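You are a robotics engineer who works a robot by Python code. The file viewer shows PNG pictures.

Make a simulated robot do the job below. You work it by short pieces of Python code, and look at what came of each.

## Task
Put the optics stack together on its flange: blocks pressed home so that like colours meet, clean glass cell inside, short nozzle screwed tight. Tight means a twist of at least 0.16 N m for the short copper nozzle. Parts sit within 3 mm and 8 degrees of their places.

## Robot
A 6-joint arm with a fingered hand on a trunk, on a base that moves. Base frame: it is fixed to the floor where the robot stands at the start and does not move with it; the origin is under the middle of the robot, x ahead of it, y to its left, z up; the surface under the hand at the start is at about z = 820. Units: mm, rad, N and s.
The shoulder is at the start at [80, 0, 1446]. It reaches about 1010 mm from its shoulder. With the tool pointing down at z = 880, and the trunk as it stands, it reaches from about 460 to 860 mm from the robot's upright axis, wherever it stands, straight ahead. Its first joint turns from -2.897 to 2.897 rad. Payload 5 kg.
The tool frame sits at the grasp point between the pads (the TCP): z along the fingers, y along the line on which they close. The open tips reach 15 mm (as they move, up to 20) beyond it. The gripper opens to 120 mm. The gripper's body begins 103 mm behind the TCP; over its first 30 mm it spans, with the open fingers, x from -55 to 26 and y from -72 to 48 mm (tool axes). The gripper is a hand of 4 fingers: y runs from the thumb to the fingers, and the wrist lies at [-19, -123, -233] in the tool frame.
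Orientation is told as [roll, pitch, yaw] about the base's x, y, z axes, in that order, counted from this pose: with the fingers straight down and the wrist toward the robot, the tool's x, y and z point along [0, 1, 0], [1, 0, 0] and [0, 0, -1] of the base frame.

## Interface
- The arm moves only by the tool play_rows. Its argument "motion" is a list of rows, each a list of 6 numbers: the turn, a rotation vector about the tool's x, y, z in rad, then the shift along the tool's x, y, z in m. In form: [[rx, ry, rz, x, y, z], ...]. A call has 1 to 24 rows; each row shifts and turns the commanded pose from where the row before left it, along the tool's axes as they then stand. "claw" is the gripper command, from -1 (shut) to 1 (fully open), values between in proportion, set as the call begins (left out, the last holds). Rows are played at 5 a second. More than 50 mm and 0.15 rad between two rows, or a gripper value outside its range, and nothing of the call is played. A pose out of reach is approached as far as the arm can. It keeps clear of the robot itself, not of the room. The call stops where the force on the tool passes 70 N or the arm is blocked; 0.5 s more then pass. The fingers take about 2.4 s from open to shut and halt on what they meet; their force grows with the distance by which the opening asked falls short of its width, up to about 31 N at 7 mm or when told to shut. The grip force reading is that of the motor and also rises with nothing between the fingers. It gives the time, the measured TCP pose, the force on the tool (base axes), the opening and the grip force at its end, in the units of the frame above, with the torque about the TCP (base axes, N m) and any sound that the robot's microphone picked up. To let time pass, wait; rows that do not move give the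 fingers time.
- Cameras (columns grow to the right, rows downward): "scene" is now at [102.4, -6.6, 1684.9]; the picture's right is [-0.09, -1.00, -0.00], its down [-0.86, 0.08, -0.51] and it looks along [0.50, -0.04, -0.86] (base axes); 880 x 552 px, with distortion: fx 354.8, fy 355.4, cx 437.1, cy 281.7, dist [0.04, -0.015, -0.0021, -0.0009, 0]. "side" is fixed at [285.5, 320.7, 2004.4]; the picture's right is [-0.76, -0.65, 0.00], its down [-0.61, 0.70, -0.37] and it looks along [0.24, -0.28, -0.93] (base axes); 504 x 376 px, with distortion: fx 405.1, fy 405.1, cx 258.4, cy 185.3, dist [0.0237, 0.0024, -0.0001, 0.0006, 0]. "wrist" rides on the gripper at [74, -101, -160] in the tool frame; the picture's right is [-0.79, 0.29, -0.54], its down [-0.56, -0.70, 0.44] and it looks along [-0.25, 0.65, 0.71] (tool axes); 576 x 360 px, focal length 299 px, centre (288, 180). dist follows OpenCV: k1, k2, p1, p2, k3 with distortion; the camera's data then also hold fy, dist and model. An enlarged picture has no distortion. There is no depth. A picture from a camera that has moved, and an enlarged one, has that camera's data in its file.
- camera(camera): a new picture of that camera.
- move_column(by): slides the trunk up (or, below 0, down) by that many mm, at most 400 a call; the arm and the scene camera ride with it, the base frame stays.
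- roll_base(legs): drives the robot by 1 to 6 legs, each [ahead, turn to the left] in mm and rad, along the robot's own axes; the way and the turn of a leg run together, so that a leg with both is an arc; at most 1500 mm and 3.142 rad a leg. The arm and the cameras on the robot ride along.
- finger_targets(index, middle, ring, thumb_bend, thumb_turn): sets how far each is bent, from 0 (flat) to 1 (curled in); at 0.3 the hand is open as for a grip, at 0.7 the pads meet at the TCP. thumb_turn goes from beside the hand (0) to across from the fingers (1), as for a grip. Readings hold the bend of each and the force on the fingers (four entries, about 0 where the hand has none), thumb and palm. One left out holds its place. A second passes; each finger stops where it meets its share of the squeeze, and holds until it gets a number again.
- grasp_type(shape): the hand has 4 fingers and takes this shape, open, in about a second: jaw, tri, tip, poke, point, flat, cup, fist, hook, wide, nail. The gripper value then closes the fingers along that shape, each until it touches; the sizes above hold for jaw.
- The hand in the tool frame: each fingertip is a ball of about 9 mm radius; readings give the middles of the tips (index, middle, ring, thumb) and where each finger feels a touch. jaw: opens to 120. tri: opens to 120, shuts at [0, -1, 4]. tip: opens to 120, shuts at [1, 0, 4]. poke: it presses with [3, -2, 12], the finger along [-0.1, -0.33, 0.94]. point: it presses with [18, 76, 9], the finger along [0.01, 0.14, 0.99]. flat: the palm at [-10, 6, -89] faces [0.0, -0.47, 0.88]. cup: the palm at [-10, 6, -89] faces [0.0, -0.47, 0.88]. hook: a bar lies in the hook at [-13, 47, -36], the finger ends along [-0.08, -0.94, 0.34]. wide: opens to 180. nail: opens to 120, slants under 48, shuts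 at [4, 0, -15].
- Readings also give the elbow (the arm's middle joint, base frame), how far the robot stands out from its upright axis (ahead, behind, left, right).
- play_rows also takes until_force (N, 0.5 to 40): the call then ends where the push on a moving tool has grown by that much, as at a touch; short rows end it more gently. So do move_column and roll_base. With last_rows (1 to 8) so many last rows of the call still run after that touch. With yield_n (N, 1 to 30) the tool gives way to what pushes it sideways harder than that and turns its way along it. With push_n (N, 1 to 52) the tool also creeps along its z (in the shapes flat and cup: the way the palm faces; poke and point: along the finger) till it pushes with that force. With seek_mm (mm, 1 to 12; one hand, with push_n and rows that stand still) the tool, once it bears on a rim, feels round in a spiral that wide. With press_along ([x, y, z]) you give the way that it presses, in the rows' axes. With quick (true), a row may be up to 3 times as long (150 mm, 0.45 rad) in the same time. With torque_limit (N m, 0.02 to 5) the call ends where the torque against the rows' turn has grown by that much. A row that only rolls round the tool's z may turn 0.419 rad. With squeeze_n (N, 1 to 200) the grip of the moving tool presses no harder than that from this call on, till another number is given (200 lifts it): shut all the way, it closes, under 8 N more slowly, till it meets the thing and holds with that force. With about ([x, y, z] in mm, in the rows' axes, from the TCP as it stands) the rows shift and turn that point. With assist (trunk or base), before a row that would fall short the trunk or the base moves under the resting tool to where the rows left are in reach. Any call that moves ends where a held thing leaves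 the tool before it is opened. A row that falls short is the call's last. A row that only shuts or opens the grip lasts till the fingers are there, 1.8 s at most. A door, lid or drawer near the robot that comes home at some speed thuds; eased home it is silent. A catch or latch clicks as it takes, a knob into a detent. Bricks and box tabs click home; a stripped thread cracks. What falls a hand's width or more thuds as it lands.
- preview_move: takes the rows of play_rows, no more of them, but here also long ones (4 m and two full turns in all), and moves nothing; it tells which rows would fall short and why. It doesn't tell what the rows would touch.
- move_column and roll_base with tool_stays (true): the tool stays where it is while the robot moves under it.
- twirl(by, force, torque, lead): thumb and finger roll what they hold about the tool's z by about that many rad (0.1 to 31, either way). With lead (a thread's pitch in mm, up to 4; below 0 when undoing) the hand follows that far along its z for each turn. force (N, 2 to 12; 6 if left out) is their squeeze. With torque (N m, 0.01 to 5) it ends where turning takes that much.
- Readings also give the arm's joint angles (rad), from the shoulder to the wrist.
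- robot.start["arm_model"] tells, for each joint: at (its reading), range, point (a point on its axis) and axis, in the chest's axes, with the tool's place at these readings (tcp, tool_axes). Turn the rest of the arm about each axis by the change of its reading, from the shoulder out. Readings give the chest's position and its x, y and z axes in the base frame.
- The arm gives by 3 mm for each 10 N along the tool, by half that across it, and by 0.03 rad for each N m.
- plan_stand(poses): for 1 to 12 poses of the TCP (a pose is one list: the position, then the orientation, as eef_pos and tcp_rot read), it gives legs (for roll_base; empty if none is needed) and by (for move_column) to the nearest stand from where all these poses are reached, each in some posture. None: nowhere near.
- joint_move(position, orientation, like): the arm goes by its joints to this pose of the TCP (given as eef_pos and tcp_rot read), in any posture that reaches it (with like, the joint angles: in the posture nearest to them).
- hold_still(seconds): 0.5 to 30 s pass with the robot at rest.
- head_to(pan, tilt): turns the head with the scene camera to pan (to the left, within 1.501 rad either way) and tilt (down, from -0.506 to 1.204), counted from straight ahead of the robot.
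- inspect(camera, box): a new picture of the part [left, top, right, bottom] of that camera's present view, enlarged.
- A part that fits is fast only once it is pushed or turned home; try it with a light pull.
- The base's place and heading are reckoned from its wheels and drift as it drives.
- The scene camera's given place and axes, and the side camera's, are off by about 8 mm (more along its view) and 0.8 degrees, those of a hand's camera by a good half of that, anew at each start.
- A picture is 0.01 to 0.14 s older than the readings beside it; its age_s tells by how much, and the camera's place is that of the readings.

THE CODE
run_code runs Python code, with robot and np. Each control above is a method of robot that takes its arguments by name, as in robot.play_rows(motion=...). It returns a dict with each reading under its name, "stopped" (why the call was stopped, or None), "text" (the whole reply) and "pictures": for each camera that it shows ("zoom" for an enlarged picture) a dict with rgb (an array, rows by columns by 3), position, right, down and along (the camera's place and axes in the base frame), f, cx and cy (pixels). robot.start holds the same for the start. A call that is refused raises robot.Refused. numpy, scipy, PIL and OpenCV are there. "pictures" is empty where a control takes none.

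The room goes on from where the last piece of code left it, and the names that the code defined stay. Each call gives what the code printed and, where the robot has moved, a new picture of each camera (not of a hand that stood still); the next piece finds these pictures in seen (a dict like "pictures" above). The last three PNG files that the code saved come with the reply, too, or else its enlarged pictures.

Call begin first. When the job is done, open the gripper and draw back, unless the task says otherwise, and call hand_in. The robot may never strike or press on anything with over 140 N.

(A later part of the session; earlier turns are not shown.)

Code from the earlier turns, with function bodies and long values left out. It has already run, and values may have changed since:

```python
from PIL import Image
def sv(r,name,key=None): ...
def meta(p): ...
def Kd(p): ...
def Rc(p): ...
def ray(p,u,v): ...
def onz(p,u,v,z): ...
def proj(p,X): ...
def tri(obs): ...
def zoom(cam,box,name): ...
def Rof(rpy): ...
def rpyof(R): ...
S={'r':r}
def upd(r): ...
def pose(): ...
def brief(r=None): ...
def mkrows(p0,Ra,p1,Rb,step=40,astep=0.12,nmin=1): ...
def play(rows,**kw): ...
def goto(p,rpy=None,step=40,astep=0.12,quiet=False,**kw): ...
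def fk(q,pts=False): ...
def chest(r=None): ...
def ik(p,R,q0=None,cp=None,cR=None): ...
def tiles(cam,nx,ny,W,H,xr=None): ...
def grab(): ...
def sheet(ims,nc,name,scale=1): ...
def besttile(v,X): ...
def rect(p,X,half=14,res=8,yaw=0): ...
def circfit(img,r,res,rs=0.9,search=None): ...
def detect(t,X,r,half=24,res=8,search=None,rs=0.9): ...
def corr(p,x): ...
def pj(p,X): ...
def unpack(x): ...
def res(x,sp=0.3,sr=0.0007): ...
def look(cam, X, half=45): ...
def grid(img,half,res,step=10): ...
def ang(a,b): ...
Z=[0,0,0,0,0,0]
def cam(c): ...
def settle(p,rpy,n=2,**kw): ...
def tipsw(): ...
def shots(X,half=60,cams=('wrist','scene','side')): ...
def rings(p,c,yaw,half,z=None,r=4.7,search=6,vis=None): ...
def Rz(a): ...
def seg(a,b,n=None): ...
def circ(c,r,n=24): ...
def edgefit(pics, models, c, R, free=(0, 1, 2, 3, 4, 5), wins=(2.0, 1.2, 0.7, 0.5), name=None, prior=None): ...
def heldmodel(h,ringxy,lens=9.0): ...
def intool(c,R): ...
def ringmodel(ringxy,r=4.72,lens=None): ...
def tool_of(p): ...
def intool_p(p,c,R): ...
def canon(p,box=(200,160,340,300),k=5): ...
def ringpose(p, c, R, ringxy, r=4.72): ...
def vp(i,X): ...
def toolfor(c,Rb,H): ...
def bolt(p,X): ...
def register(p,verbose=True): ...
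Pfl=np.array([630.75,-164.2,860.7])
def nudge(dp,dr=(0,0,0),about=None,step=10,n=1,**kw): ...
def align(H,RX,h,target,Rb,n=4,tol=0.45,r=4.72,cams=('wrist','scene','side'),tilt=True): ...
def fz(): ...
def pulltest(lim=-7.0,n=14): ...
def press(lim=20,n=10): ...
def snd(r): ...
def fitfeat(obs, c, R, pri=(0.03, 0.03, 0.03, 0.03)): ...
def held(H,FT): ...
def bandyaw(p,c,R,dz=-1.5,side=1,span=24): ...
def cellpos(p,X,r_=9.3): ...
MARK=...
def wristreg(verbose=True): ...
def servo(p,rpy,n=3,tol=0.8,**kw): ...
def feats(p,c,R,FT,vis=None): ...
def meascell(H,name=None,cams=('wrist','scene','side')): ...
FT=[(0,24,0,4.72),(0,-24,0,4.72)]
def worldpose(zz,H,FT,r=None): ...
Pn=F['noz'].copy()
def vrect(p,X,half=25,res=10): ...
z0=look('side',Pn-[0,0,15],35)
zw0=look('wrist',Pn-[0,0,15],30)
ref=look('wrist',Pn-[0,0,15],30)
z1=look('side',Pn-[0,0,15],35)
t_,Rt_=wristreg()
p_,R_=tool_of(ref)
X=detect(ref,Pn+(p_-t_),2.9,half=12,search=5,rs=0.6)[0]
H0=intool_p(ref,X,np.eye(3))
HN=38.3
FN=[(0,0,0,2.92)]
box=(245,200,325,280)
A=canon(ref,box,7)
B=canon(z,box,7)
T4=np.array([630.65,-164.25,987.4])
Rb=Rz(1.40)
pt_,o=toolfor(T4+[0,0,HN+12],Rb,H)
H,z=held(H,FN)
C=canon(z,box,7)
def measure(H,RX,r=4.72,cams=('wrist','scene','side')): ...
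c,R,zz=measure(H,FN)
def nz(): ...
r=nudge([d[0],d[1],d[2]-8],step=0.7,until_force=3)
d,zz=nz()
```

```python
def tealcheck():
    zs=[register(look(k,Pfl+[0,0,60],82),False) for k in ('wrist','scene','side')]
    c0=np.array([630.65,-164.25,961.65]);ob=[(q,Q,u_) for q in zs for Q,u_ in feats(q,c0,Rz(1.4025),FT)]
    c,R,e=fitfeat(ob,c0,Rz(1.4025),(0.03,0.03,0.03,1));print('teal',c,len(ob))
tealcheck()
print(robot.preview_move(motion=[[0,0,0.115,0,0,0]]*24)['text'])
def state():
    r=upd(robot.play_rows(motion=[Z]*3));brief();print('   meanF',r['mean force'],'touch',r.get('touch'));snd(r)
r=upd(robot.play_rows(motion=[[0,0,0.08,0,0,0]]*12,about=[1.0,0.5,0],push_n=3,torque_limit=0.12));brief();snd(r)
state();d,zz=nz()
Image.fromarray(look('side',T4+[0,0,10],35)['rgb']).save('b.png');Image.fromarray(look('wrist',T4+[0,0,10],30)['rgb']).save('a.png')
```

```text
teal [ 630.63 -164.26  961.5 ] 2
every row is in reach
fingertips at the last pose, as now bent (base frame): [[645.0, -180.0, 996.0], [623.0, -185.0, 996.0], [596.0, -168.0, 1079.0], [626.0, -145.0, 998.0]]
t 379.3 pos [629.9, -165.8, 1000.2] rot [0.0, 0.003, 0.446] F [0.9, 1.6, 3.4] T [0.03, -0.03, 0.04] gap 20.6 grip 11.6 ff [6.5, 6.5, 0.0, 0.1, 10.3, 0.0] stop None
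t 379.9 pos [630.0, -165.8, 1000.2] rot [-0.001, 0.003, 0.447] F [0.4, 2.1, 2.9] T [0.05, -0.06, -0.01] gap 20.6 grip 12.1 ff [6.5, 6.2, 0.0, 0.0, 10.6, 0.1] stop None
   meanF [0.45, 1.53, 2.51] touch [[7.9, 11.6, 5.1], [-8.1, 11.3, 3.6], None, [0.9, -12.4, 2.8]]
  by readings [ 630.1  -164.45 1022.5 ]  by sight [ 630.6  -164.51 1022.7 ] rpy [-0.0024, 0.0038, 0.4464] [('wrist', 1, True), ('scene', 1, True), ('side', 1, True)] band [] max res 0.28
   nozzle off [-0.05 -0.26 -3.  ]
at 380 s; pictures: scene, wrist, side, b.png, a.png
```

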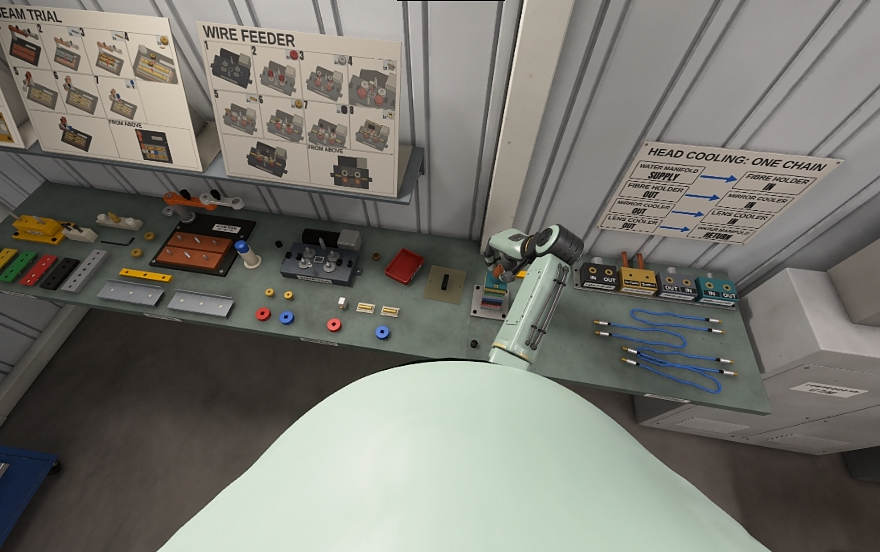

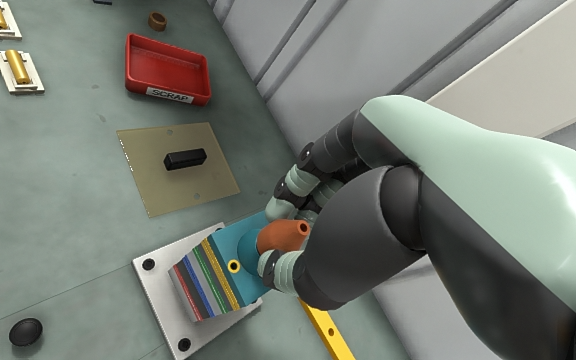

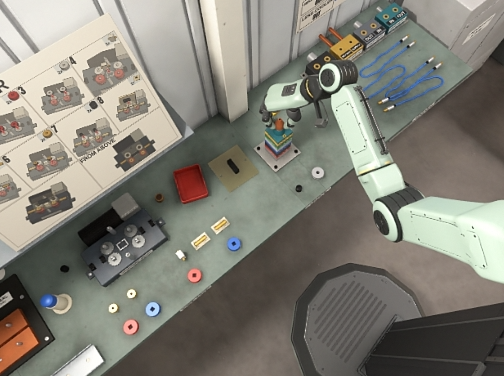

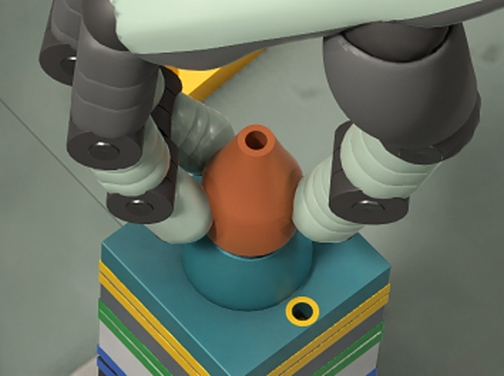

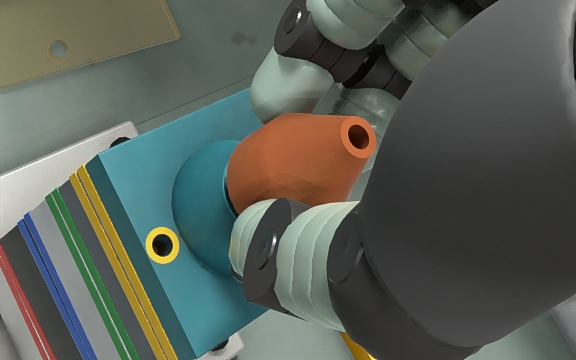

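```python
r=upd(robot.play_rows(motion=[[0,0,0.085,0,0,0]]*20,about=[1.0,0.5,0],push_n=3,torque_limit=0.12));brief();snd(r)
state();d,zz=nz()
Image.fromarray(look('side',T4+[0,0,10],35)['rgb']).save('b.png');Image.fromarray(look('scene',T4+[0,0,10],35)['rgb']).save('a.png')
pulltest(-3.5,n=4);d,zz=nz()
```

```text
t 384.4 pos [630.4, -164.1, 1000.8] rot [-0.004, 0.002, -1.256] F [1.4, 0.5, 2.3] T [-0.02, 0.0, 0.04] gap 19.4 grip 12.3 ff [6.6, 5.2, 0.0, 0.0, 10.0, 0.0] stop None
t 385.1 pos [630.3, -164.1, 1000.9] rot [-0.004, 0.002, -1.254] F [1.8, 0.5, 0.9] T [0.01, 0.01, 0.03] gap 19.4 grip 11.6 ff [6.8, 5.3, 0.1, 0.0, 9.8, 0.0] stop None
   meanF [2.31, -0.12, 0.92] touch [[7.9, 11.7, 4.9], [-7.5, 11.0, 4.8], None, [1.8, -13.0, 3.5]]
  no bolts
  by readings [ 631.68 -164.34 1023.19]  by sight [ 630.65 -163.59 1022.83] rpy [-0.0054, 0.0028, -1.2546] [('wrist', 1, True), ('scene', 0, False), ('side', 0, True)] band [] max res 0.00
   nozzle off [ 0.    0.66 -2.87]
pull [ 1.2   0.19 -3.78]
t 389.3 pos [630.1, -164.2, 1001.4] rot [-0.007, 0.002, -1.255] F [1.0, 0.0, -4.8] T [0.0, 0.0, 0.01] gap 19.1 grip 11.6 ff [6.0, 4.9, 0.0, 0.0, 9.2, 0.0] stop None
  no bolts
  by readings [ 631.55 -164.42 1023.69]  by sight [ 630.26 -163.41 1023.18] rpy [-0.0084, 0.0028, -1.2556] [('wrist', 1, True), ('scene', 0, False), ('side', 0, True)] band [] max res 0.00
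   nozzle off [-0.39  0.84 -2.52]
at 389 s; pictures: scene, wrist, side, b.png, a.png
```

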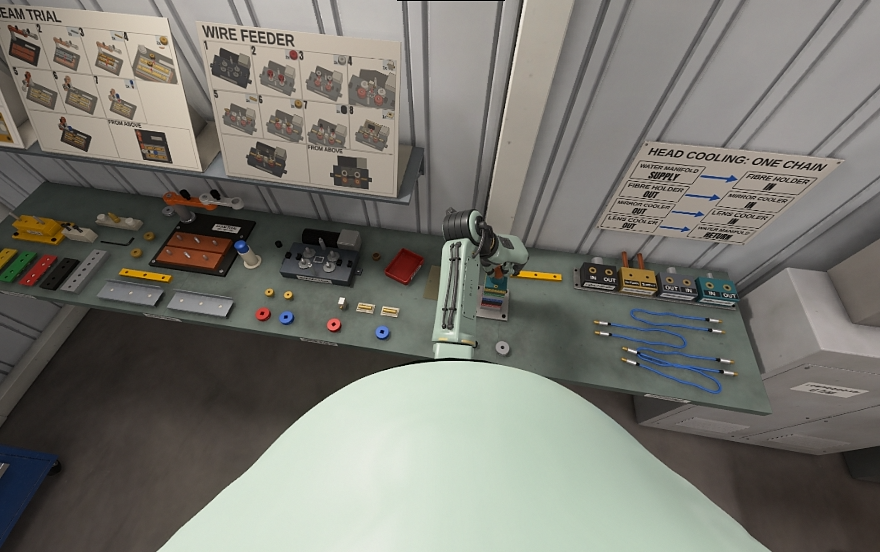

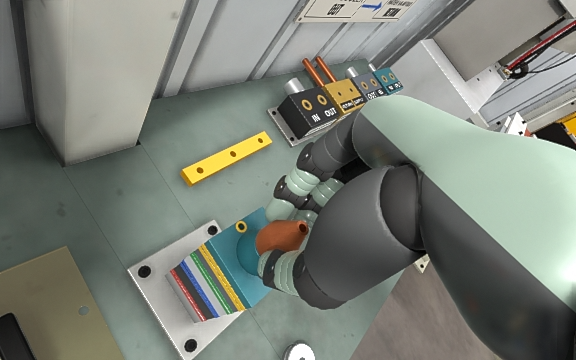

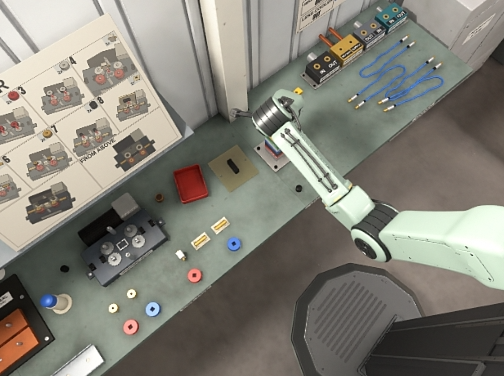

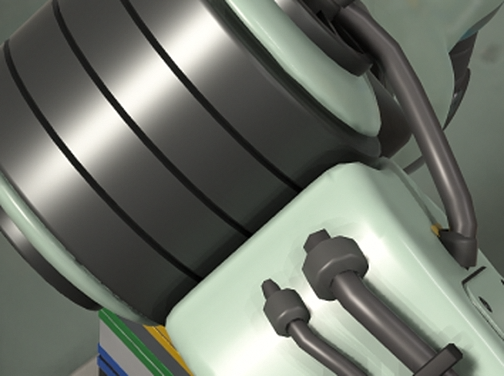

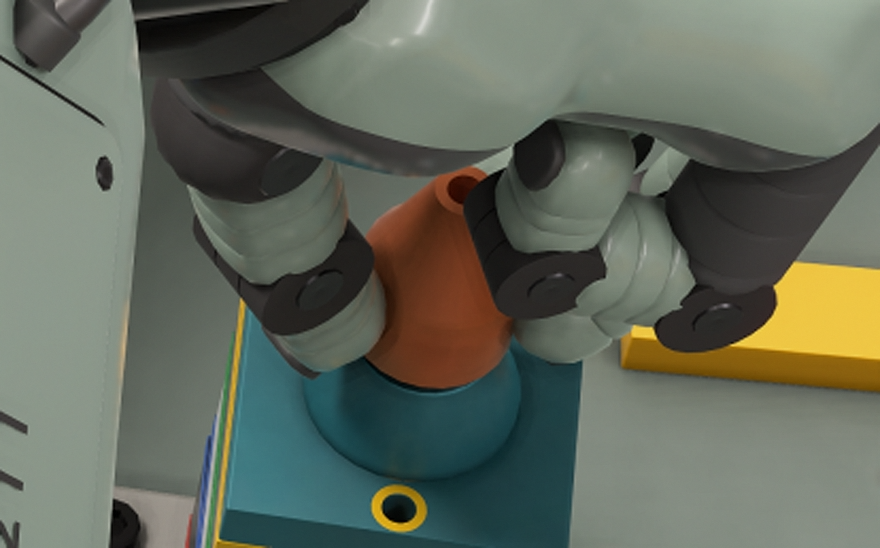

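```python
MARK['tr']=(np.array([630.65,-164.25,961.65])+Rz(1.4025)@[0,24,0],4.72)
ZT=[1022.3]
def ntop():
    c=np.r_[T4[:2],ZT[-1]];zs={k:register(look(k,(c+Pfl+[0,0,-26])/2,82),False) for k in ('wrist','scene','side')}
    ob=[(q,Q,u_) for q in zs.values() for Q,u_ in feats(q,c,np.eye(3),FN)]
    c2,_,e=fitfeat(ob,c,np.eye(3),(0.03,0.03,0.01,1))
    zside=[ (fitfeat([o],c,np.eye(3),(5,5,0.01,1))[0][2]) for o in ob]
    print('  nozzle top',c2,len(ob),'on-axis z by camera',np.round(zside,2))
    ZT.append(c2[2]);return c2,zs
def regrip(yaw=1.40,sq=12,dz=22.3):
    r=upd(robot.play_rows(motion=[Z]*4,claw=-0.28));snd(r)
    p,Rt=pose();y=rpyof(Rt)[2];n=int(np.ceil(abs(yaw-y)/0.16))
    if n: r=upd(robot.play_rows(motion=[[0,0,float(-(yaw-y)/n),0,0,0]]*n,about=[1.0,0.5,0],until_force=4));snd(r)
    if r['stopped']: brief();return False
    c,zs=ntop()
    tgt=np.r_[T4[:2],c[2]-dz]-Rof([0,0,yaw])@[0.8,0.4,0]
    servo(tgt,[0,0,yaw],n=2,tol=0.8,step=3,until_force=3)
    r=upd(robot.play_rows(motion=[Z]*2,claw=-0.46,squeeze_n=sq))
    r=upd(robot.play_rows(motion=[Z]*7,claw=-1,squeeze_n=sq));brief();snd(r)
    return True
def stroke(a=2.64,lim=0.10,n=24):
    r=upd(robot.play_rows(motion=[[0,0,a/n,0,0,0]]*n,about=[1.0,0.5,0],push_n=2,torque_limit=lim));brief();snd(r);return r
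nudge([0,0,-1.5],n=2);print(fz())
if regrip(): r=stroke()
```

```text
[ 1.23  0.17 -3.07]
  nozzle top [ 630.48 -164.58 1022.16] 3 on-axis z by camera [1021.8  1022.11 1022.33]
  true [ 632.87 -165.35 1001.13] [-0.0016, -0.0037, 1.4092] read [ 632.86 -165.61 1000.85] ['b', 'c', 'd', 'roll', 'tr'] max res 0.33
  true [ 630.08 -164.58 1000.1 ] [-0.0015, -0.0033, 1.3973] read [ 629.29 -164.54 1000.16] ['b', 'c', 'd', 'roll', 'tr'] max res 0.31
  true [ 631.76 -164.86 1000.37] [-0.0024, -0.0037, 1.3969] read [ 631.49 -164.96  999.96] ['b', 'c', 'd', 'roll', 'tr'] max res 0.32
t 401.0 pos [630.3, -164.4, 1000.1] rot [0.001, -0.001, 1.394] F [-0.7, -0.7, 0.8] T [-0.03, 0.03, 0.0] gap 17.2 grip 11.9 ff [5.2, 4.4, 0.1, 0.1, 11.2, 0.0] stop None
t 406.2 pos [629.3, -163.7, 997.8] rot [-0.004, 0.0, -1.244] F [-0.1, 0.5, 2.6] T [0.01, -0.02, 0.04] gap 16.9 grip 12.2 ff [7.1, 7.5, 0.0, 0.0, 12.4, 0.0] stop None
at 406 s; pictures: scene, wrist, side, 1276_zoom.png, 1278_zoom.png, 1280_zoom.png
```

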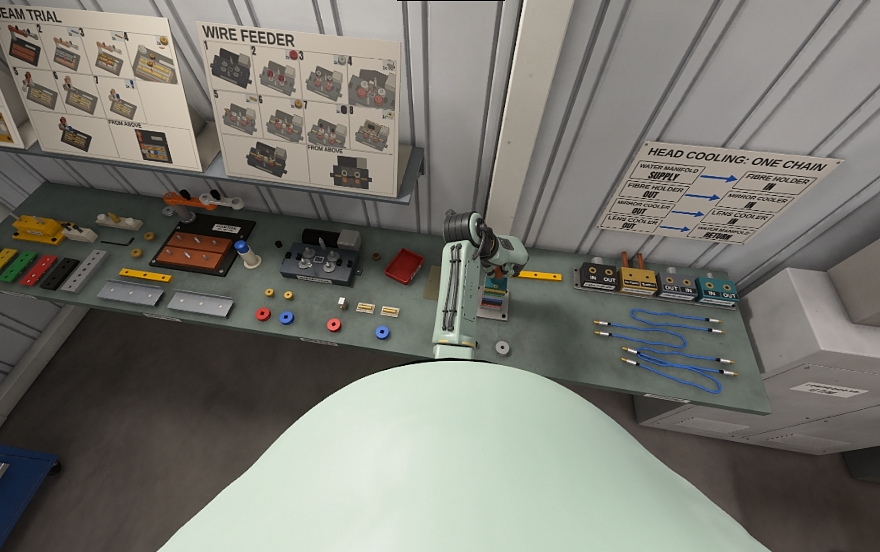

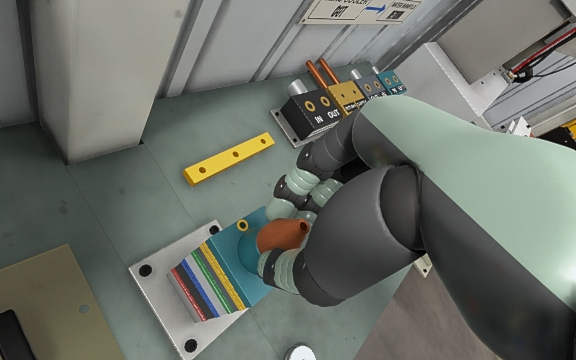

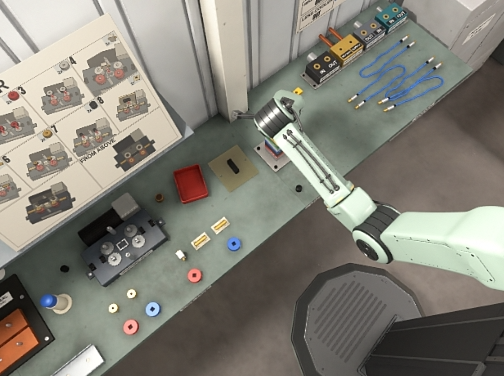

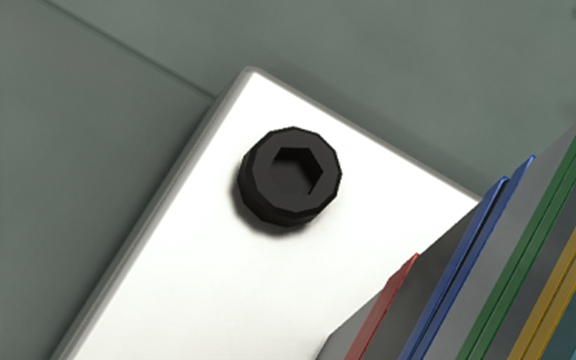

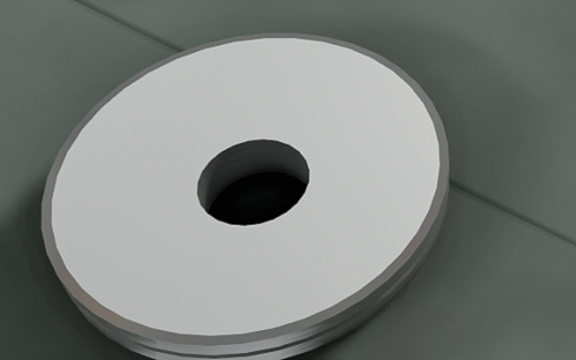

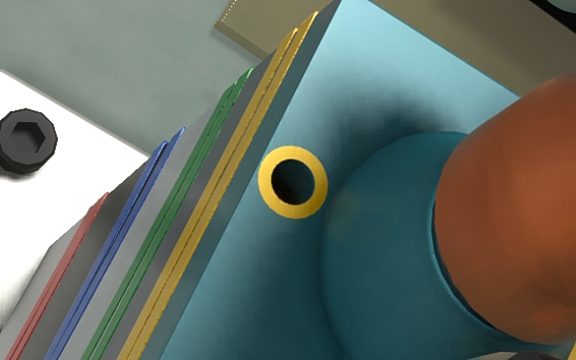

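```python
for i in range(3):
    if not regrip(): break
    r=stroke()
    if r['stopped'] or 'heard' in r: break
print(np.round(ZT,2))
Image.fromarray(look('scene',T4+[0,0,5],35)['rgb']).save('a.png')
```

```text
nozzle top [ 630.7  -164.68 1021.19] 3 on-axis z by camera [1021.12 1021.34 1021.59]
  true [ 631.86 -164.54  998.74] [0.0019, -0.0044, 1.4011] read [ 631.27 -164.86  998.81] ['b', 'c', 'd', 'roll', 'tr'] max res 0.32
t 415.3 pos [630.2, -166.1, 997.7] rot [0.008, 0.0, 1.398] F [-0.9, 0.3, 0.0] T [-0.01, 0.0, 0.0] gap 19.1 grip 8.6 ff [3.6, 3.5, 0.1, 0.1, 7.2, 0.1] stop None
t 420.6 pos [629.8, -164.9, 996.0] rot [-0.003, 0.001, -1.241] F [1.3, -2.5, 1.4] T [-0.01, -0.01, 0.01] gap 19.7 grip 12.5 ff [6.4, 6.5, 0.0, 0.0, 9.4, 0.0] stop None
  nozzle top [ 630.43 -164.61 1020.71] 3 on-axis z by camera [1020.41 1020.52 1020.82]
  true [ 632.1  -165.42  997.08] [-0.0014, 0.0013, 1.402] read [ 631.4  -165.29  997.96] ['b', 'c', 'd', 'roll', 'tr'] max res 0.33
  true [ 631.82 -164.49  998.14] [-0.0007, 0.002, 1.3992] read [ 631.41 -164.55  998.73] ['b', 'c', 'd', 'roll', 'tr'] max res 0.34
t 431.2 pos [630.9, -163.5, 996.8] rot [0.002, 0.004, 1.398] F [-0.5, -0.5, -0.2] T [0.01, 0.0, -0.01] gap 18.9 grip 11.4 ff [5.0, 4.7, 0.0, 0.0, 9.2, 0.1] stop None
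t 436.4 pos [628.4, -164.4, 996.0] rot [0.006, -0.004, -1.243] F [2.3, -2.3, 2.7] T [-0.02, 0.0, 0.04] gap 19.3 grip 12.3 ff [8.0, 6.8, 0.1, 0.0, 9.9, 0.0] stop None
    HEARD pop
[1022.3  1022.16 1021.19 1020.71]
at 436 s; pictures: scene, wrist, side, a.png
```

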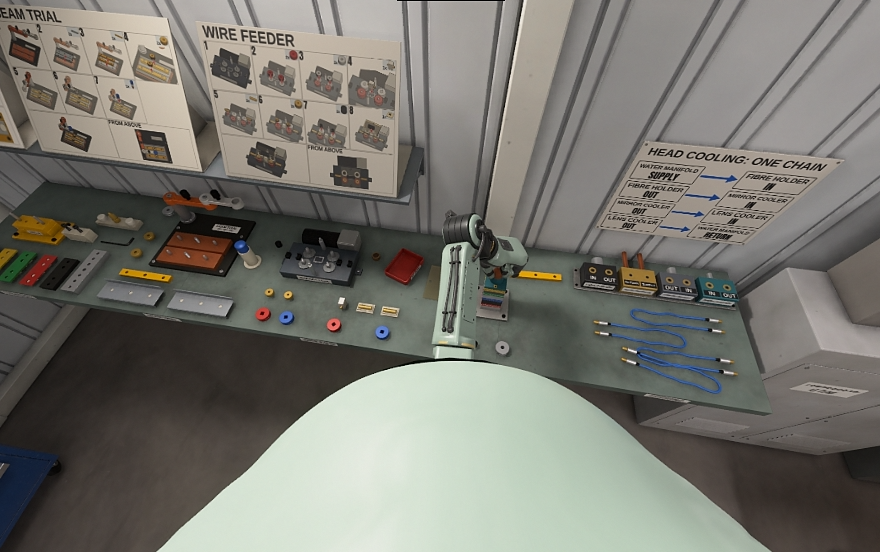

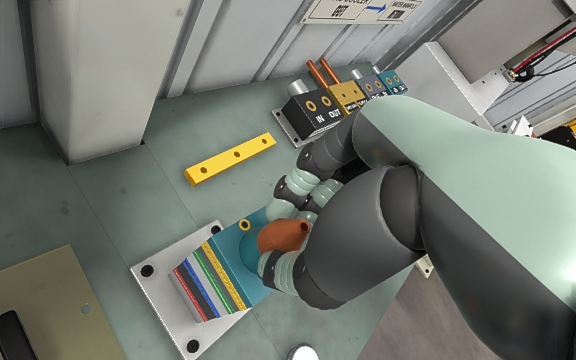

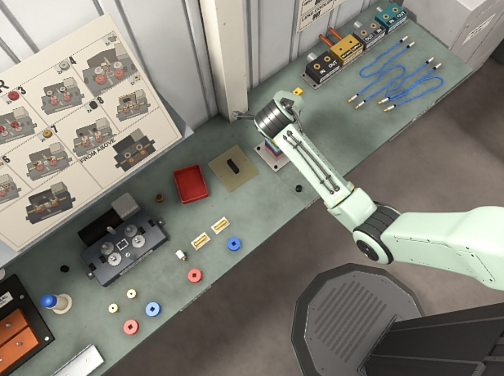

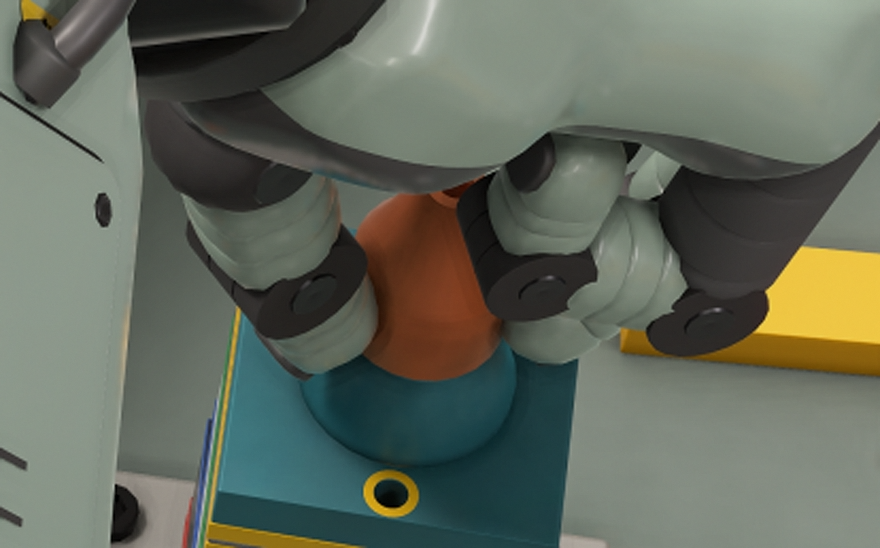

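```python
print(S['r']['text'])
r=upd(robot.play_rows(motion=[Z]*4,claw=-0.28));snd(r);brief()
y=rpyof(pose()[1])[2];n=17
r=upd(robot.play_rows(motion=[[0,0,float(-(1.4-y)/n),0,0,0]]*n,about=[1.0,0.5,0],until_force=4));snd(r);brief()
c,zs=ntop();tealcheck()
Image.fromarray(look('scene',T4+[0,0,-45],62)['rgb']).save('a.png');Image.fromarray(look('side',T4+[0,0,-45],62)['rgb']).save('b.png');Image.fromarray(look('wrist',T4+[0,0,0],35)['rgb']).save('c.png')
```

```text
clock: 436.4
eef_pos: [628.4, -164.4, 996.0]
tcp_rot: [0.006, -0.004, -1.243]
contact_force: [2.3, -2.3, 2.7]
torque: [-0.02, 0.0, 0.04]
finger_gap: 19.3
grip_force: 12.3
shape: tri
bend: [0.65, 0.65, 1.0, 0.63, 1.0]
finger forces: [8.0, 6.8, 0.1, 0.0, 9.9, 0.0]
fingertips: [[11.9, 17.5, 3.6], [-11.0, 17.4, 5.7], [-33.4, -6.6, -78.0], [1.0, -20.1, 3.4]]
touch: [[8.3, 12.0, 4.3], [-7.7, 11.8, 5.2], -, [0.2, -13.3, 3.1]]
joint angles: [0.108, 0.295, 0.0, 1.569, -0.578, -1.555, 1.054]
elbow: [236.5, -16.0, 1165.8]
joints allow a turn about the tool's z of: [1.047, -3.316]
trunk travel left (down, up): [-824.0, 16.0]
robot x, y, heading: [-2.8, 0.4, 0.001]
stands out: [677.0, 296.0, 338.0, 338.0]
chest position: [0.4, 0.0, 1545.2]
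chest axes: [[1.0, 0.0, -0.0003], [0.0, 1.0, 0.0003], [0.0003, -0.0003, 1.0]]
head pan, tilt: [0.0, 0.998]
heard: pop
t 439.1 pos [628.5, -164.9, 996.4] rot [0.006, -0.004, -1.245] F [0.1, 1.3, -0.7] T [0.0, 0.03, -0.03] gap 43.6 grip 0.0 ff [0.0, 0.0, 0.1, 0.0, 0.0, 0.0] stop None
t 442.9 pos [630.8, -164.2, 993.8] rot [0.0, -0.003, 1.403] F [-0.3, 1.0, -0.1] T [-0.03, 0.03, -0.01] gap 43.6 grip 0.1 ff [0.1, 0.1, 0.0, 0.1, 0.0, 0.1] stop None
  nozzle top [ 630.04 -164.2  1020.16] 3 on-axis z by camera [1019.69 1019.36 1019.53]
teal [ 630.32 -163.51  961.58] 3
at 443 s; pictures: scene, wrist, side, a.png, b.png, c.png
```

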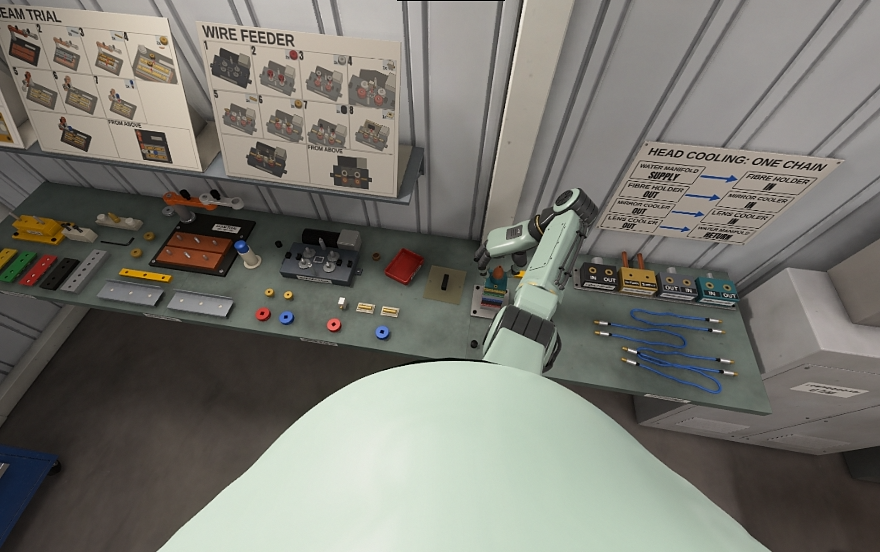

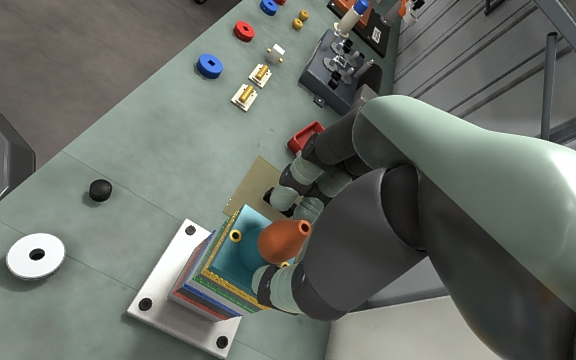

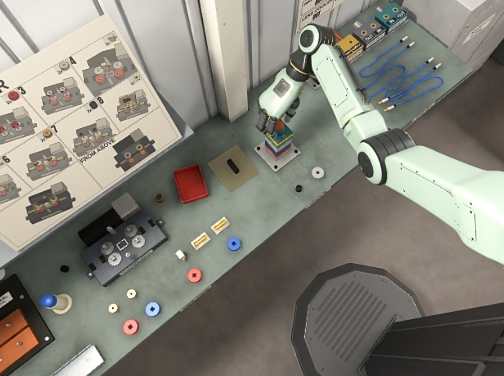

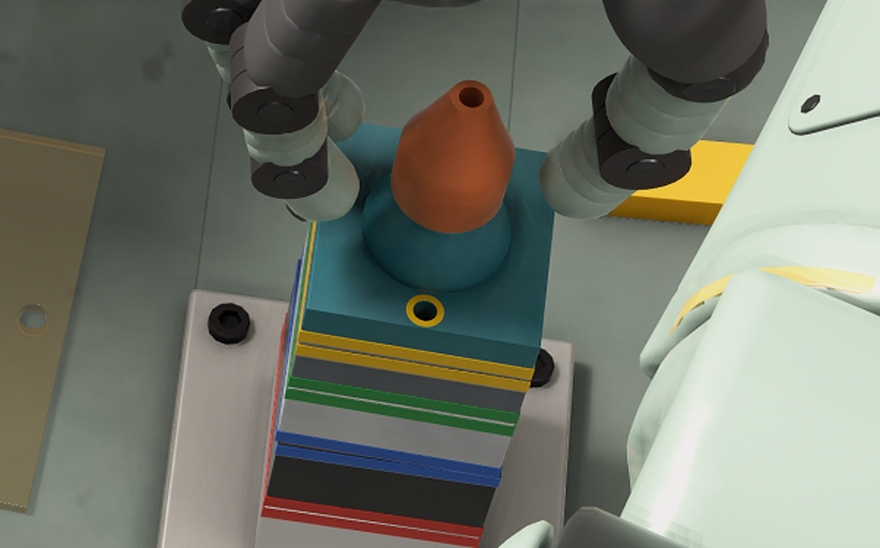

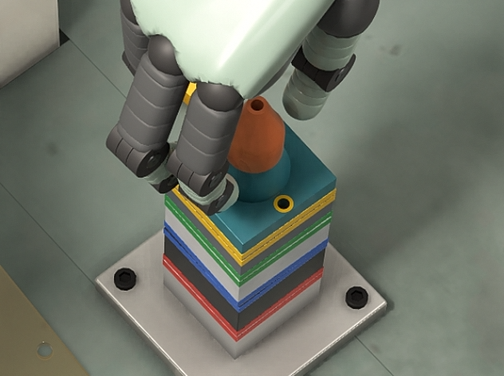

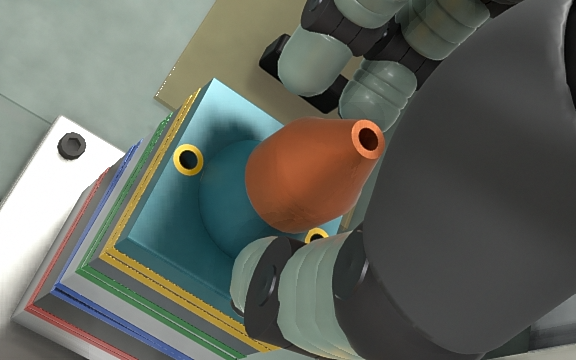

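```python
MARK.pop('tr')
def gripteal():
    r=upd(robot.play_rows(motion=[Z]*5,claw=0.25,squeeze_n=200));snd(r)
    servo([630.6,-165.0,975],[0,0,1.40],n=1,step=6,until_force=3)
    servo([630.6,-165.0,961],[0,0,1.40],n=2,tol=0.9,step=4,until_force=3);brief()
    r=upd(robot.play_rows(motion=[Z]*3,claw=0.03));snd(r)
    r=upd(robot.play_rows(motion=[Z]*6,claw=-1));brief();snd(r);print(r.get('touch'))
gripteal()
def presslog(lim=22,n=12):
    for i in range(n):
        f=fz();print('   F',f)
        if f[2]>lim: break
        r=nudge([f[0]*0.12*(abs(f[0])>1.5),f[1]*0.12*(abs(f[1])>1.5),-float(np.clip((lim-f[2])*0.3,1.5,3))],step=1.0);snd(r)
    brief()
presslog()
tealcheck()
Image.fromarray(look('scene',T4+[0,0,-45],62)['rgb']).save('a.png')
```

```text
true [ 631.36 -163.74  996.08] [0.0011, -0.0004, 1.4033] read [ 630.56 -164.35  996.  ] ['b', 'c', 'd', 'roll'] max res 0.32
  true [ 630.78 -164.09  974.56] [0.0, -0.0006, 1.4034] read [ 631.34 -163.97  975.48] ['b', 'c', 'd', 'roll'] max res 0.30
  true [ 630.78 -164.1   974.56] [0.0001, -0.0006, 1.4034] read [ 631.34 -163.97  975.48] ['b', 'c', 'd', 'roll'] max res 0.30
  true [ 629.87 -165.15  961.25] [-0.0005, -0.0015, 1.4031] read [ 629.35 -165.28  962.26] ['b', 'c', 'd', 'roll'] max res 0.30
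t 447.3 pos [628.7, -164.9, 959.7] rot [0.005, 0.0, 1.401] F [0.0, 0.3, 0.9] T [-0.01, 0.0, 0.01] gap 72.4 grip 0.0 ff [0.0, 0.0, 0.1, 0.0, 0.0, 0.0] stop None
t 450.4 pos [628.7, -164.7, 959.7] rot [0.005, 0.0, 1.401] F [-0.7, 0.9, -0.1] T [-0.01, 0.0, 0.0] gap 48.6 grip 31.2 ff [15.6, 15.0, 0.0, 0.1, 29.7, 0.0] stop None
    HEARD snap
[[10.1, 30.0, 3.8], [-10.9, 29.0, 4.5], None, [-0.2, -27.6, 3.4]]
   F [-0.63  0.86  0.06]
   F [-1.25  2.56  7.58]
   F [-2.45  1.17 14.42]
   F [-2.41  1.17 15.71]
   F [-2.79  1.12 19.78]
   F [-1.56  1.64 21.54]
   F [-1.08  1.9  23.11]
t 459.8 pos [628.8, -165.3, 959.5] rot [-0.005, -0.002, 1.401] F [-1.6, 1.3, 22.9] T [0.01, 0.06, -0.03] gap 48.8 grip 31.5 ff [16.9, 16.4, 0.0, 0.1, 31.9, 0.0] stop None
teal [ 630.63 -163.7   961.23] 3
at 460 s; pictures: scene, wrist, side, a.png
```

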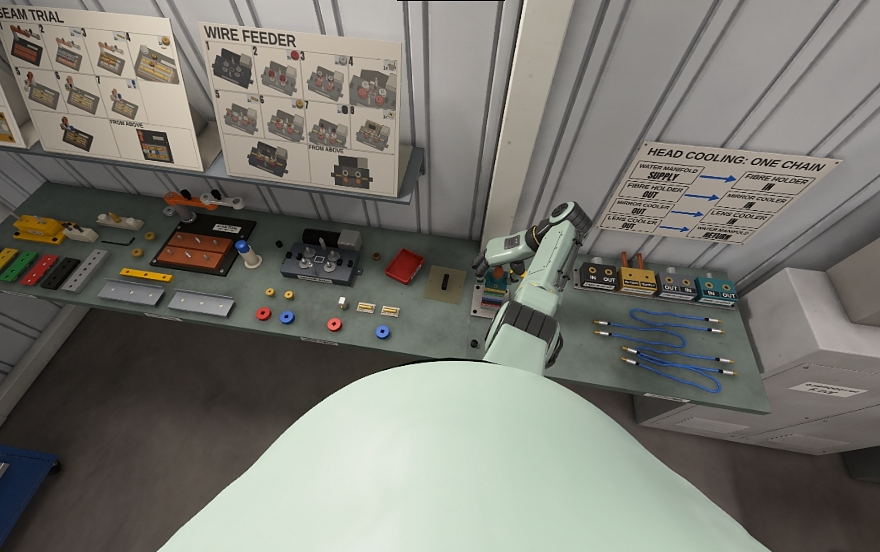

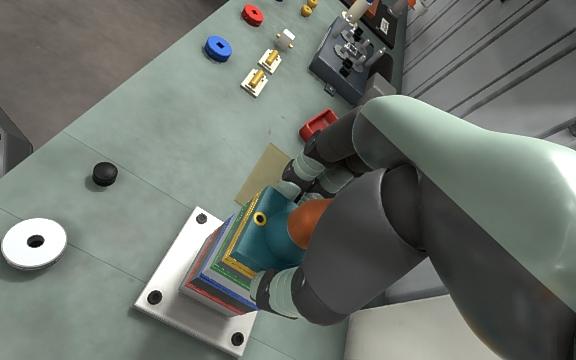

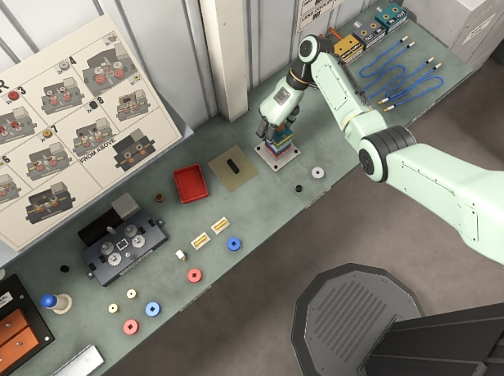

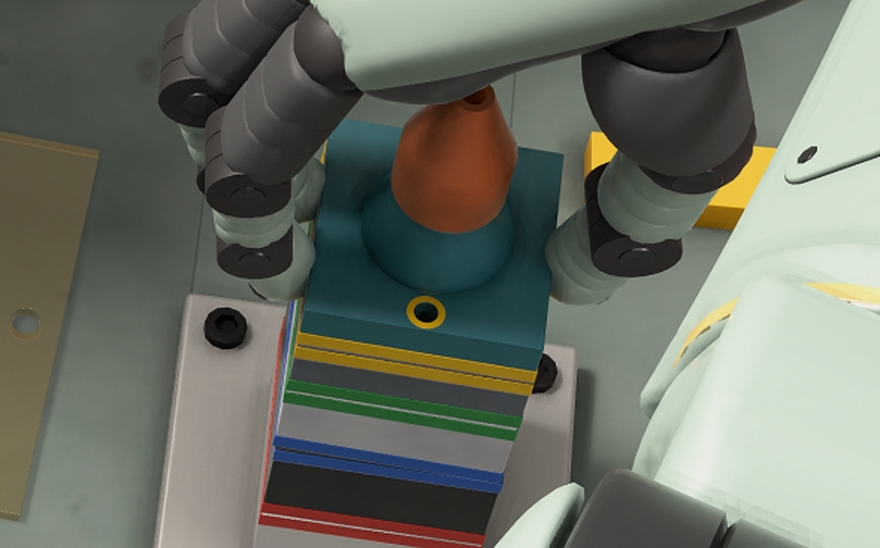

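```python
SOUNDS=[]
def upd(r):
    if 'eef_pos' in r: S['r']=r
    if 'heard' in r: SOUNDS.append((r['clock'],r['heard']));print('    ** HEARD',r['heard'],'at',r['clock'])
    return r
def snd(r):
    for l in r['text'].split('\n'):
        if ':' not in l or l.split(':')[0] not in r: print('   >',l)
def unload(target=2.0):
    for i in range(10):
        f=fz()
        if abs(f[2]-target)<2.0: break
        nudge([0,0,float(np.clip((f[2]-target)*0.35,-3,3))],step=1.5)
    print('unloaded',f)
unload()
r=upd(robot.play_rows(motion=[Z]*5,claw=0.3));brief()
nudge([0,0,30],step=8,until_force=4);nudge([0,0,62],step=12);brief();print(S['r']['joint angles'])
r=upd(robot.grasp_type(shape='tip'));print(r['fingertips'])
r=upd(robot.play_rows(motion=[Z]*8,claw=-0.3));brief();print(r['fingertips'])
Image.fromarray(look('scene',pose()[0]+[0,0,0],62)['rgb']).save('a.png');Image.fromarray(look('side',pose()[0]+[0,0,0],62)['rgb']).save('b.png')
```

```text
unloaded [1.21 1.23 3.78]
t 467.7 pos [628.0, -164.6, 957.8] rot [0.003, -0.001, 1.403] F [0.0, -0.2, -0.4] T [0.0, 0.0, 0.02] gap 79.7 grip 0.1 ff [0.0, 0.1, 0.1, 0.1, 0.0, 0.0] stop None
t 471.0 pos [627.0, -165.0, 1050.2] rot [0.003, -0.001, 1.403] F [0.1, -0.1, -0.2] T [0.0, -0.04, 0.02] gap 79.7 grip 0.1 ff [0.1, 0.0, 0.1, 0.1, 0.1, 0.0] stop None
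[0.487, 0.653, 0.0, 1.141, 0.66, -1.941, -1.686]
[[1.8, 66.5, 3.7], [-11.5, -4.1, -53.5], [-33.3, -7.8, -66.3], [0.0, -68.5, 2.0]]
t 475.3 pos [627.4, -165.1, 1049.9] rot [0.003, -0.001, 1.403] F [0.4, -0.2, -0.3] T [0.01, 0.01, 0.0] gap 41.4 grip 0.1 ff [0.0, 0.0, 0.0, 0.0, 0.1, 0.0] stop None
[[0.2, 29.1, 4.8], [-12.5, -2.7, -54.6], [-33.5, -8.0, -64.5], [0.2, -31.1, 3.8]]
at 475 s; pictures: scene, wrist, side, a.png, b.png
```

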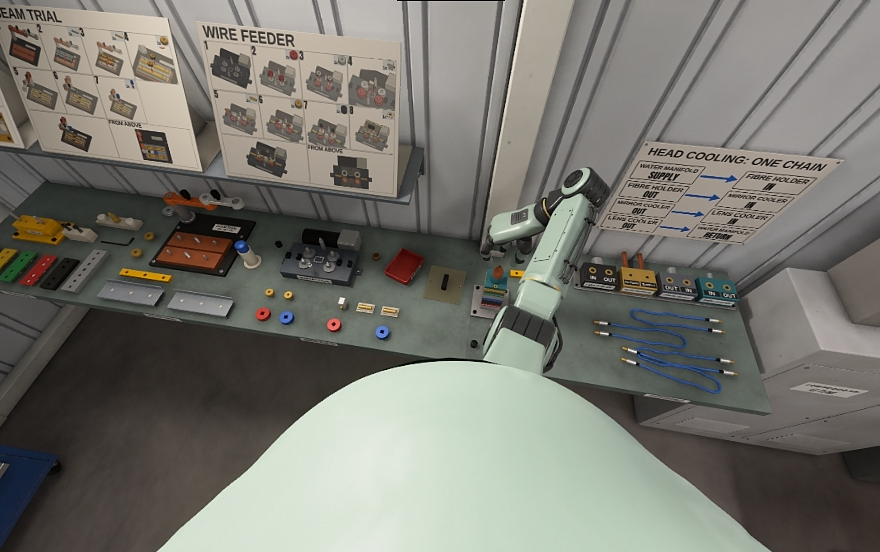

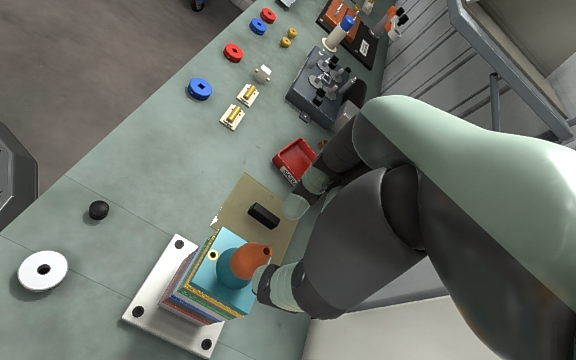

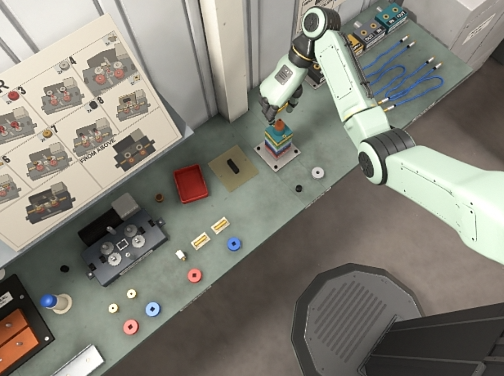

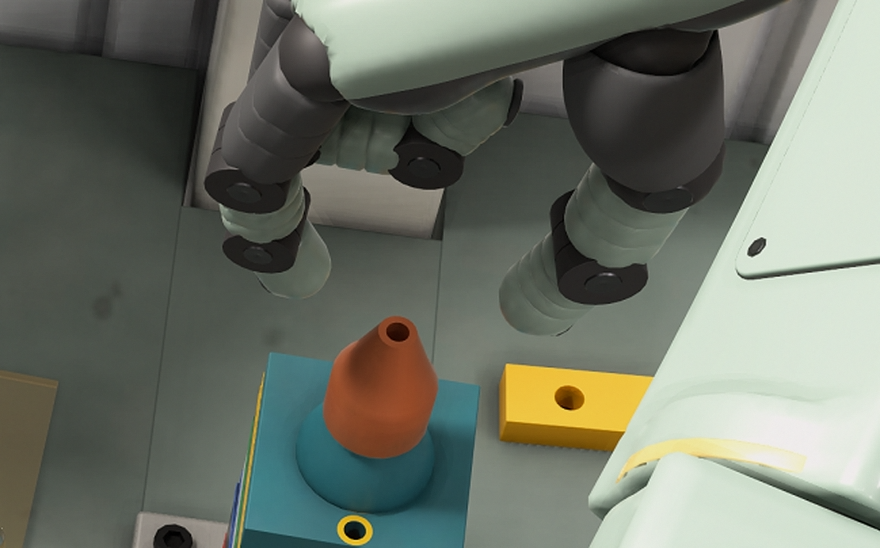

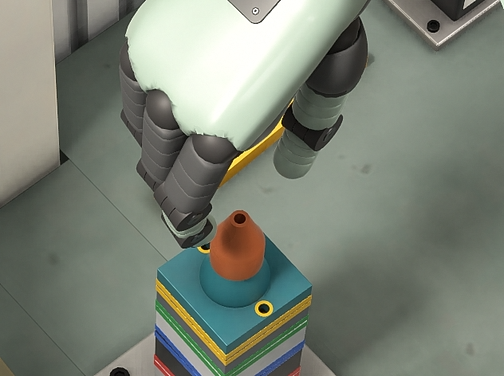

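```python
c,zs=ntop()
NC=c.copy()
tgt=np.r_[NC[:2],NC[2]-22.0]-Rof([0,0,1.4])@[0.3,-0.3,0];print(tgt)
servo(tgt+[0,0,12],[0,0,1.4],n=1,step=6,until_force=3)
servo(tgt,[0,0,1.4],n=3,tol=0.7,step=2,until_force=2);brief();print(S['r']['fingertips'])
Image.fromarray(look('scene',NC+[0,0,-8],40)['rgb']).save('a.png');Image.fromarray(look('wrist',NC+[0,0,-8],35)['rgb']).save('b.png')
```

```text
nozzle top [ 630.55 -164.39 1019.85] 3 on-axis z by camera [1019.84 1019.68 1019.76]
[ 630.89 -164.15  997.85]
  true [ 629.56 -164.59 1050.43] [0.0017, -0.0011, 1.4034] read [ 629.67 -165.21 1049.8 ] ['b', 'c', 'd', 'roll'] max res 0.31
  true [ 631.26 -164.73 1010.37] [0.0003, 0.0004, 1.4034] read [ 631.9  -165.63 1010.88] ['b', 'c', 'd', 'roll'] max res 0.30
  true [ 631.26 -164.75 1010.38] [0.0004, 0.0003, 1.4034] read [ 631.9  -165.63 1010.88] ['b', 'c', 'd', 'roll'] max res 0.30
  true [ 630.43 -163.47  998.07] [-0.0, -0.0009, 1.4029] read [ 629.81 -162.54  998.32] ['b', 'c', 'd', 'roll'] max res 0.27
  true [ 630.43 -163.54  998.29] [-0.0006, -0.0009, 1.4032] read [ 629.76 -162.63  998.56] ['b', 'c', 'd', 'roll'] max res 0.28
  true [ 630.68 -164.59  996.93] [0.0007, -0.0007, 1.4031] read [ 630.78 -165.33  997.24] ['b', 'c', 'd', 'roll'] max res 0.30
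t 480.1 pos [629.4, -164.9, 995.1] rot [0.004, -0.001, 1.403] F [0.0, 0.1, -0.2] T [0.0, 0.03, -0.04] gap 41.4 grip 0.1 ff [0.0, 0.0, 0.0, 0.1, 0.1, 0.0] stop None
[[0.2, 29.1, 4.8], [-12.5, -2.7, -54.6], [-33.5, -8.0, -64.5], [0.2, -31.1, 3.8]]
at 480 s; pictures: scene, wrist, side, a.png, b.png
```

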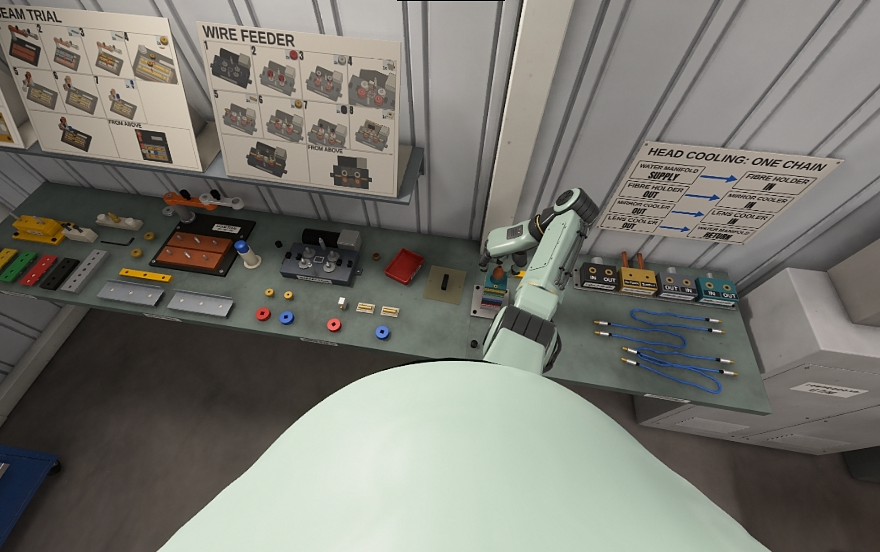

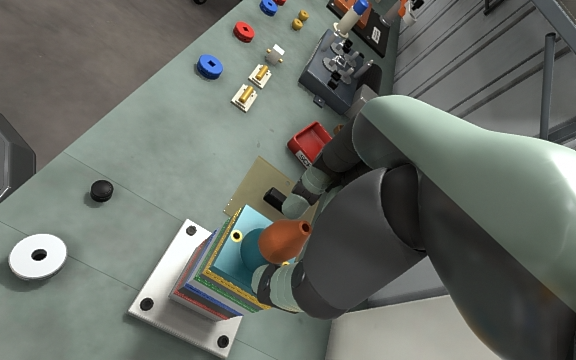

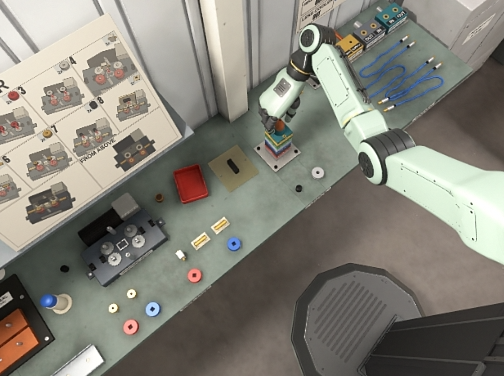

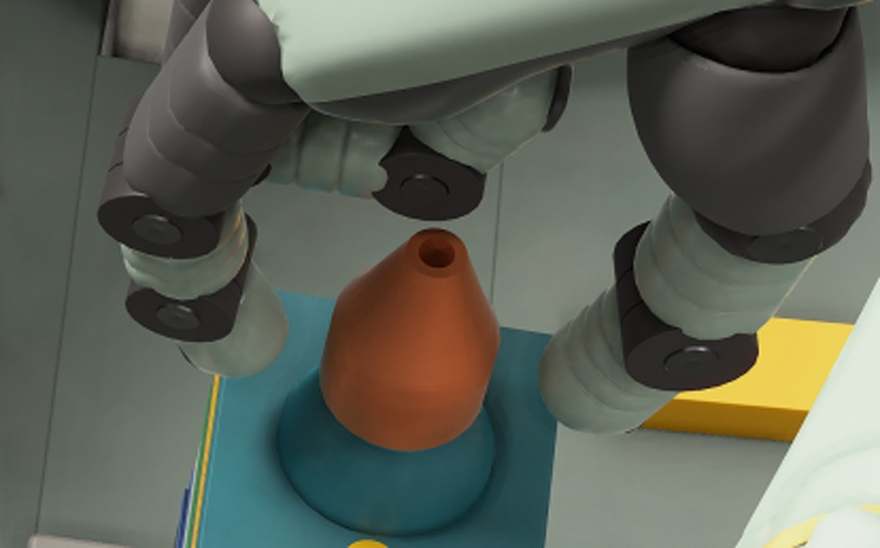

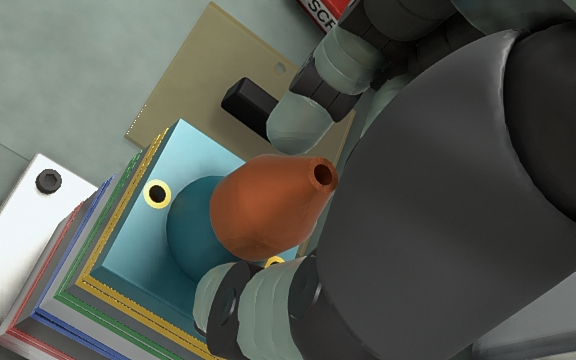

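```python
r=upd(robot.twirl(by=3.14,force=5,torque=0.08,lead=1.5));print(r['text'])
c,zs=ntop();tealcheck()
Image.fromarray(look('scene',NC+[0,0,-8],40)['rgb']).save('a.png')
```

```text
clock: 493.5
eef_pos: [629.6, -165.2, 995.1]
tcp_rot: [0.003, -0.001, 1.403]
contact_force: [-0.7, -0.2, 1.1]
mean force: [0.1, 0.51, -0.2]
torque: [-0.02, 0.01, -0.03]
finger_gap: 28.8
grip_force: 0.0
shape: tip
bend: [0.6, 0.94, 0.96, 0.62, 1.0]
finger forces: [0.1, 0.0, 0.0, 0.1, 0.1, 0.0]
fingertips: [[8.4, 23.6, 5.0], [-11.3, -4.1, -57.8], [-32.9, -7.1, -68.1], [-7.1, -23.1, 3.1]]
joint angles: [0.485, 0.654, 0.0, 0.981, 0.63, -1.813, -1.785]
elbow: [326.3, -130.8, 1244.8]
trunk travel left (down, up): [-824.0, 16.0]
robot x, y, heading: [-2.8, 0.4, 0.001]
stands out: [692.0, 296.0, 338.0, 354.0]
chest position: [-0.6, -1.2, 1544.7]
chest axes: [[1.0, 0.0, -0.0001], [0.0, 1.0, 0.0001], [0.0001, -0.0001, 1.0]]
head pan, tilt: [0.0, 0.998]
fingers rolled: 3.089
strokes: 5
  nozzle top [ 630.42 -164.33 1018.87] 3 on-axis z by camera [1018.79 1018.52 1018.6 ]
teal [ 630.58 -163.58  961.56] 3
at 494 s; pictures: scene, wrist, side, a.png
```

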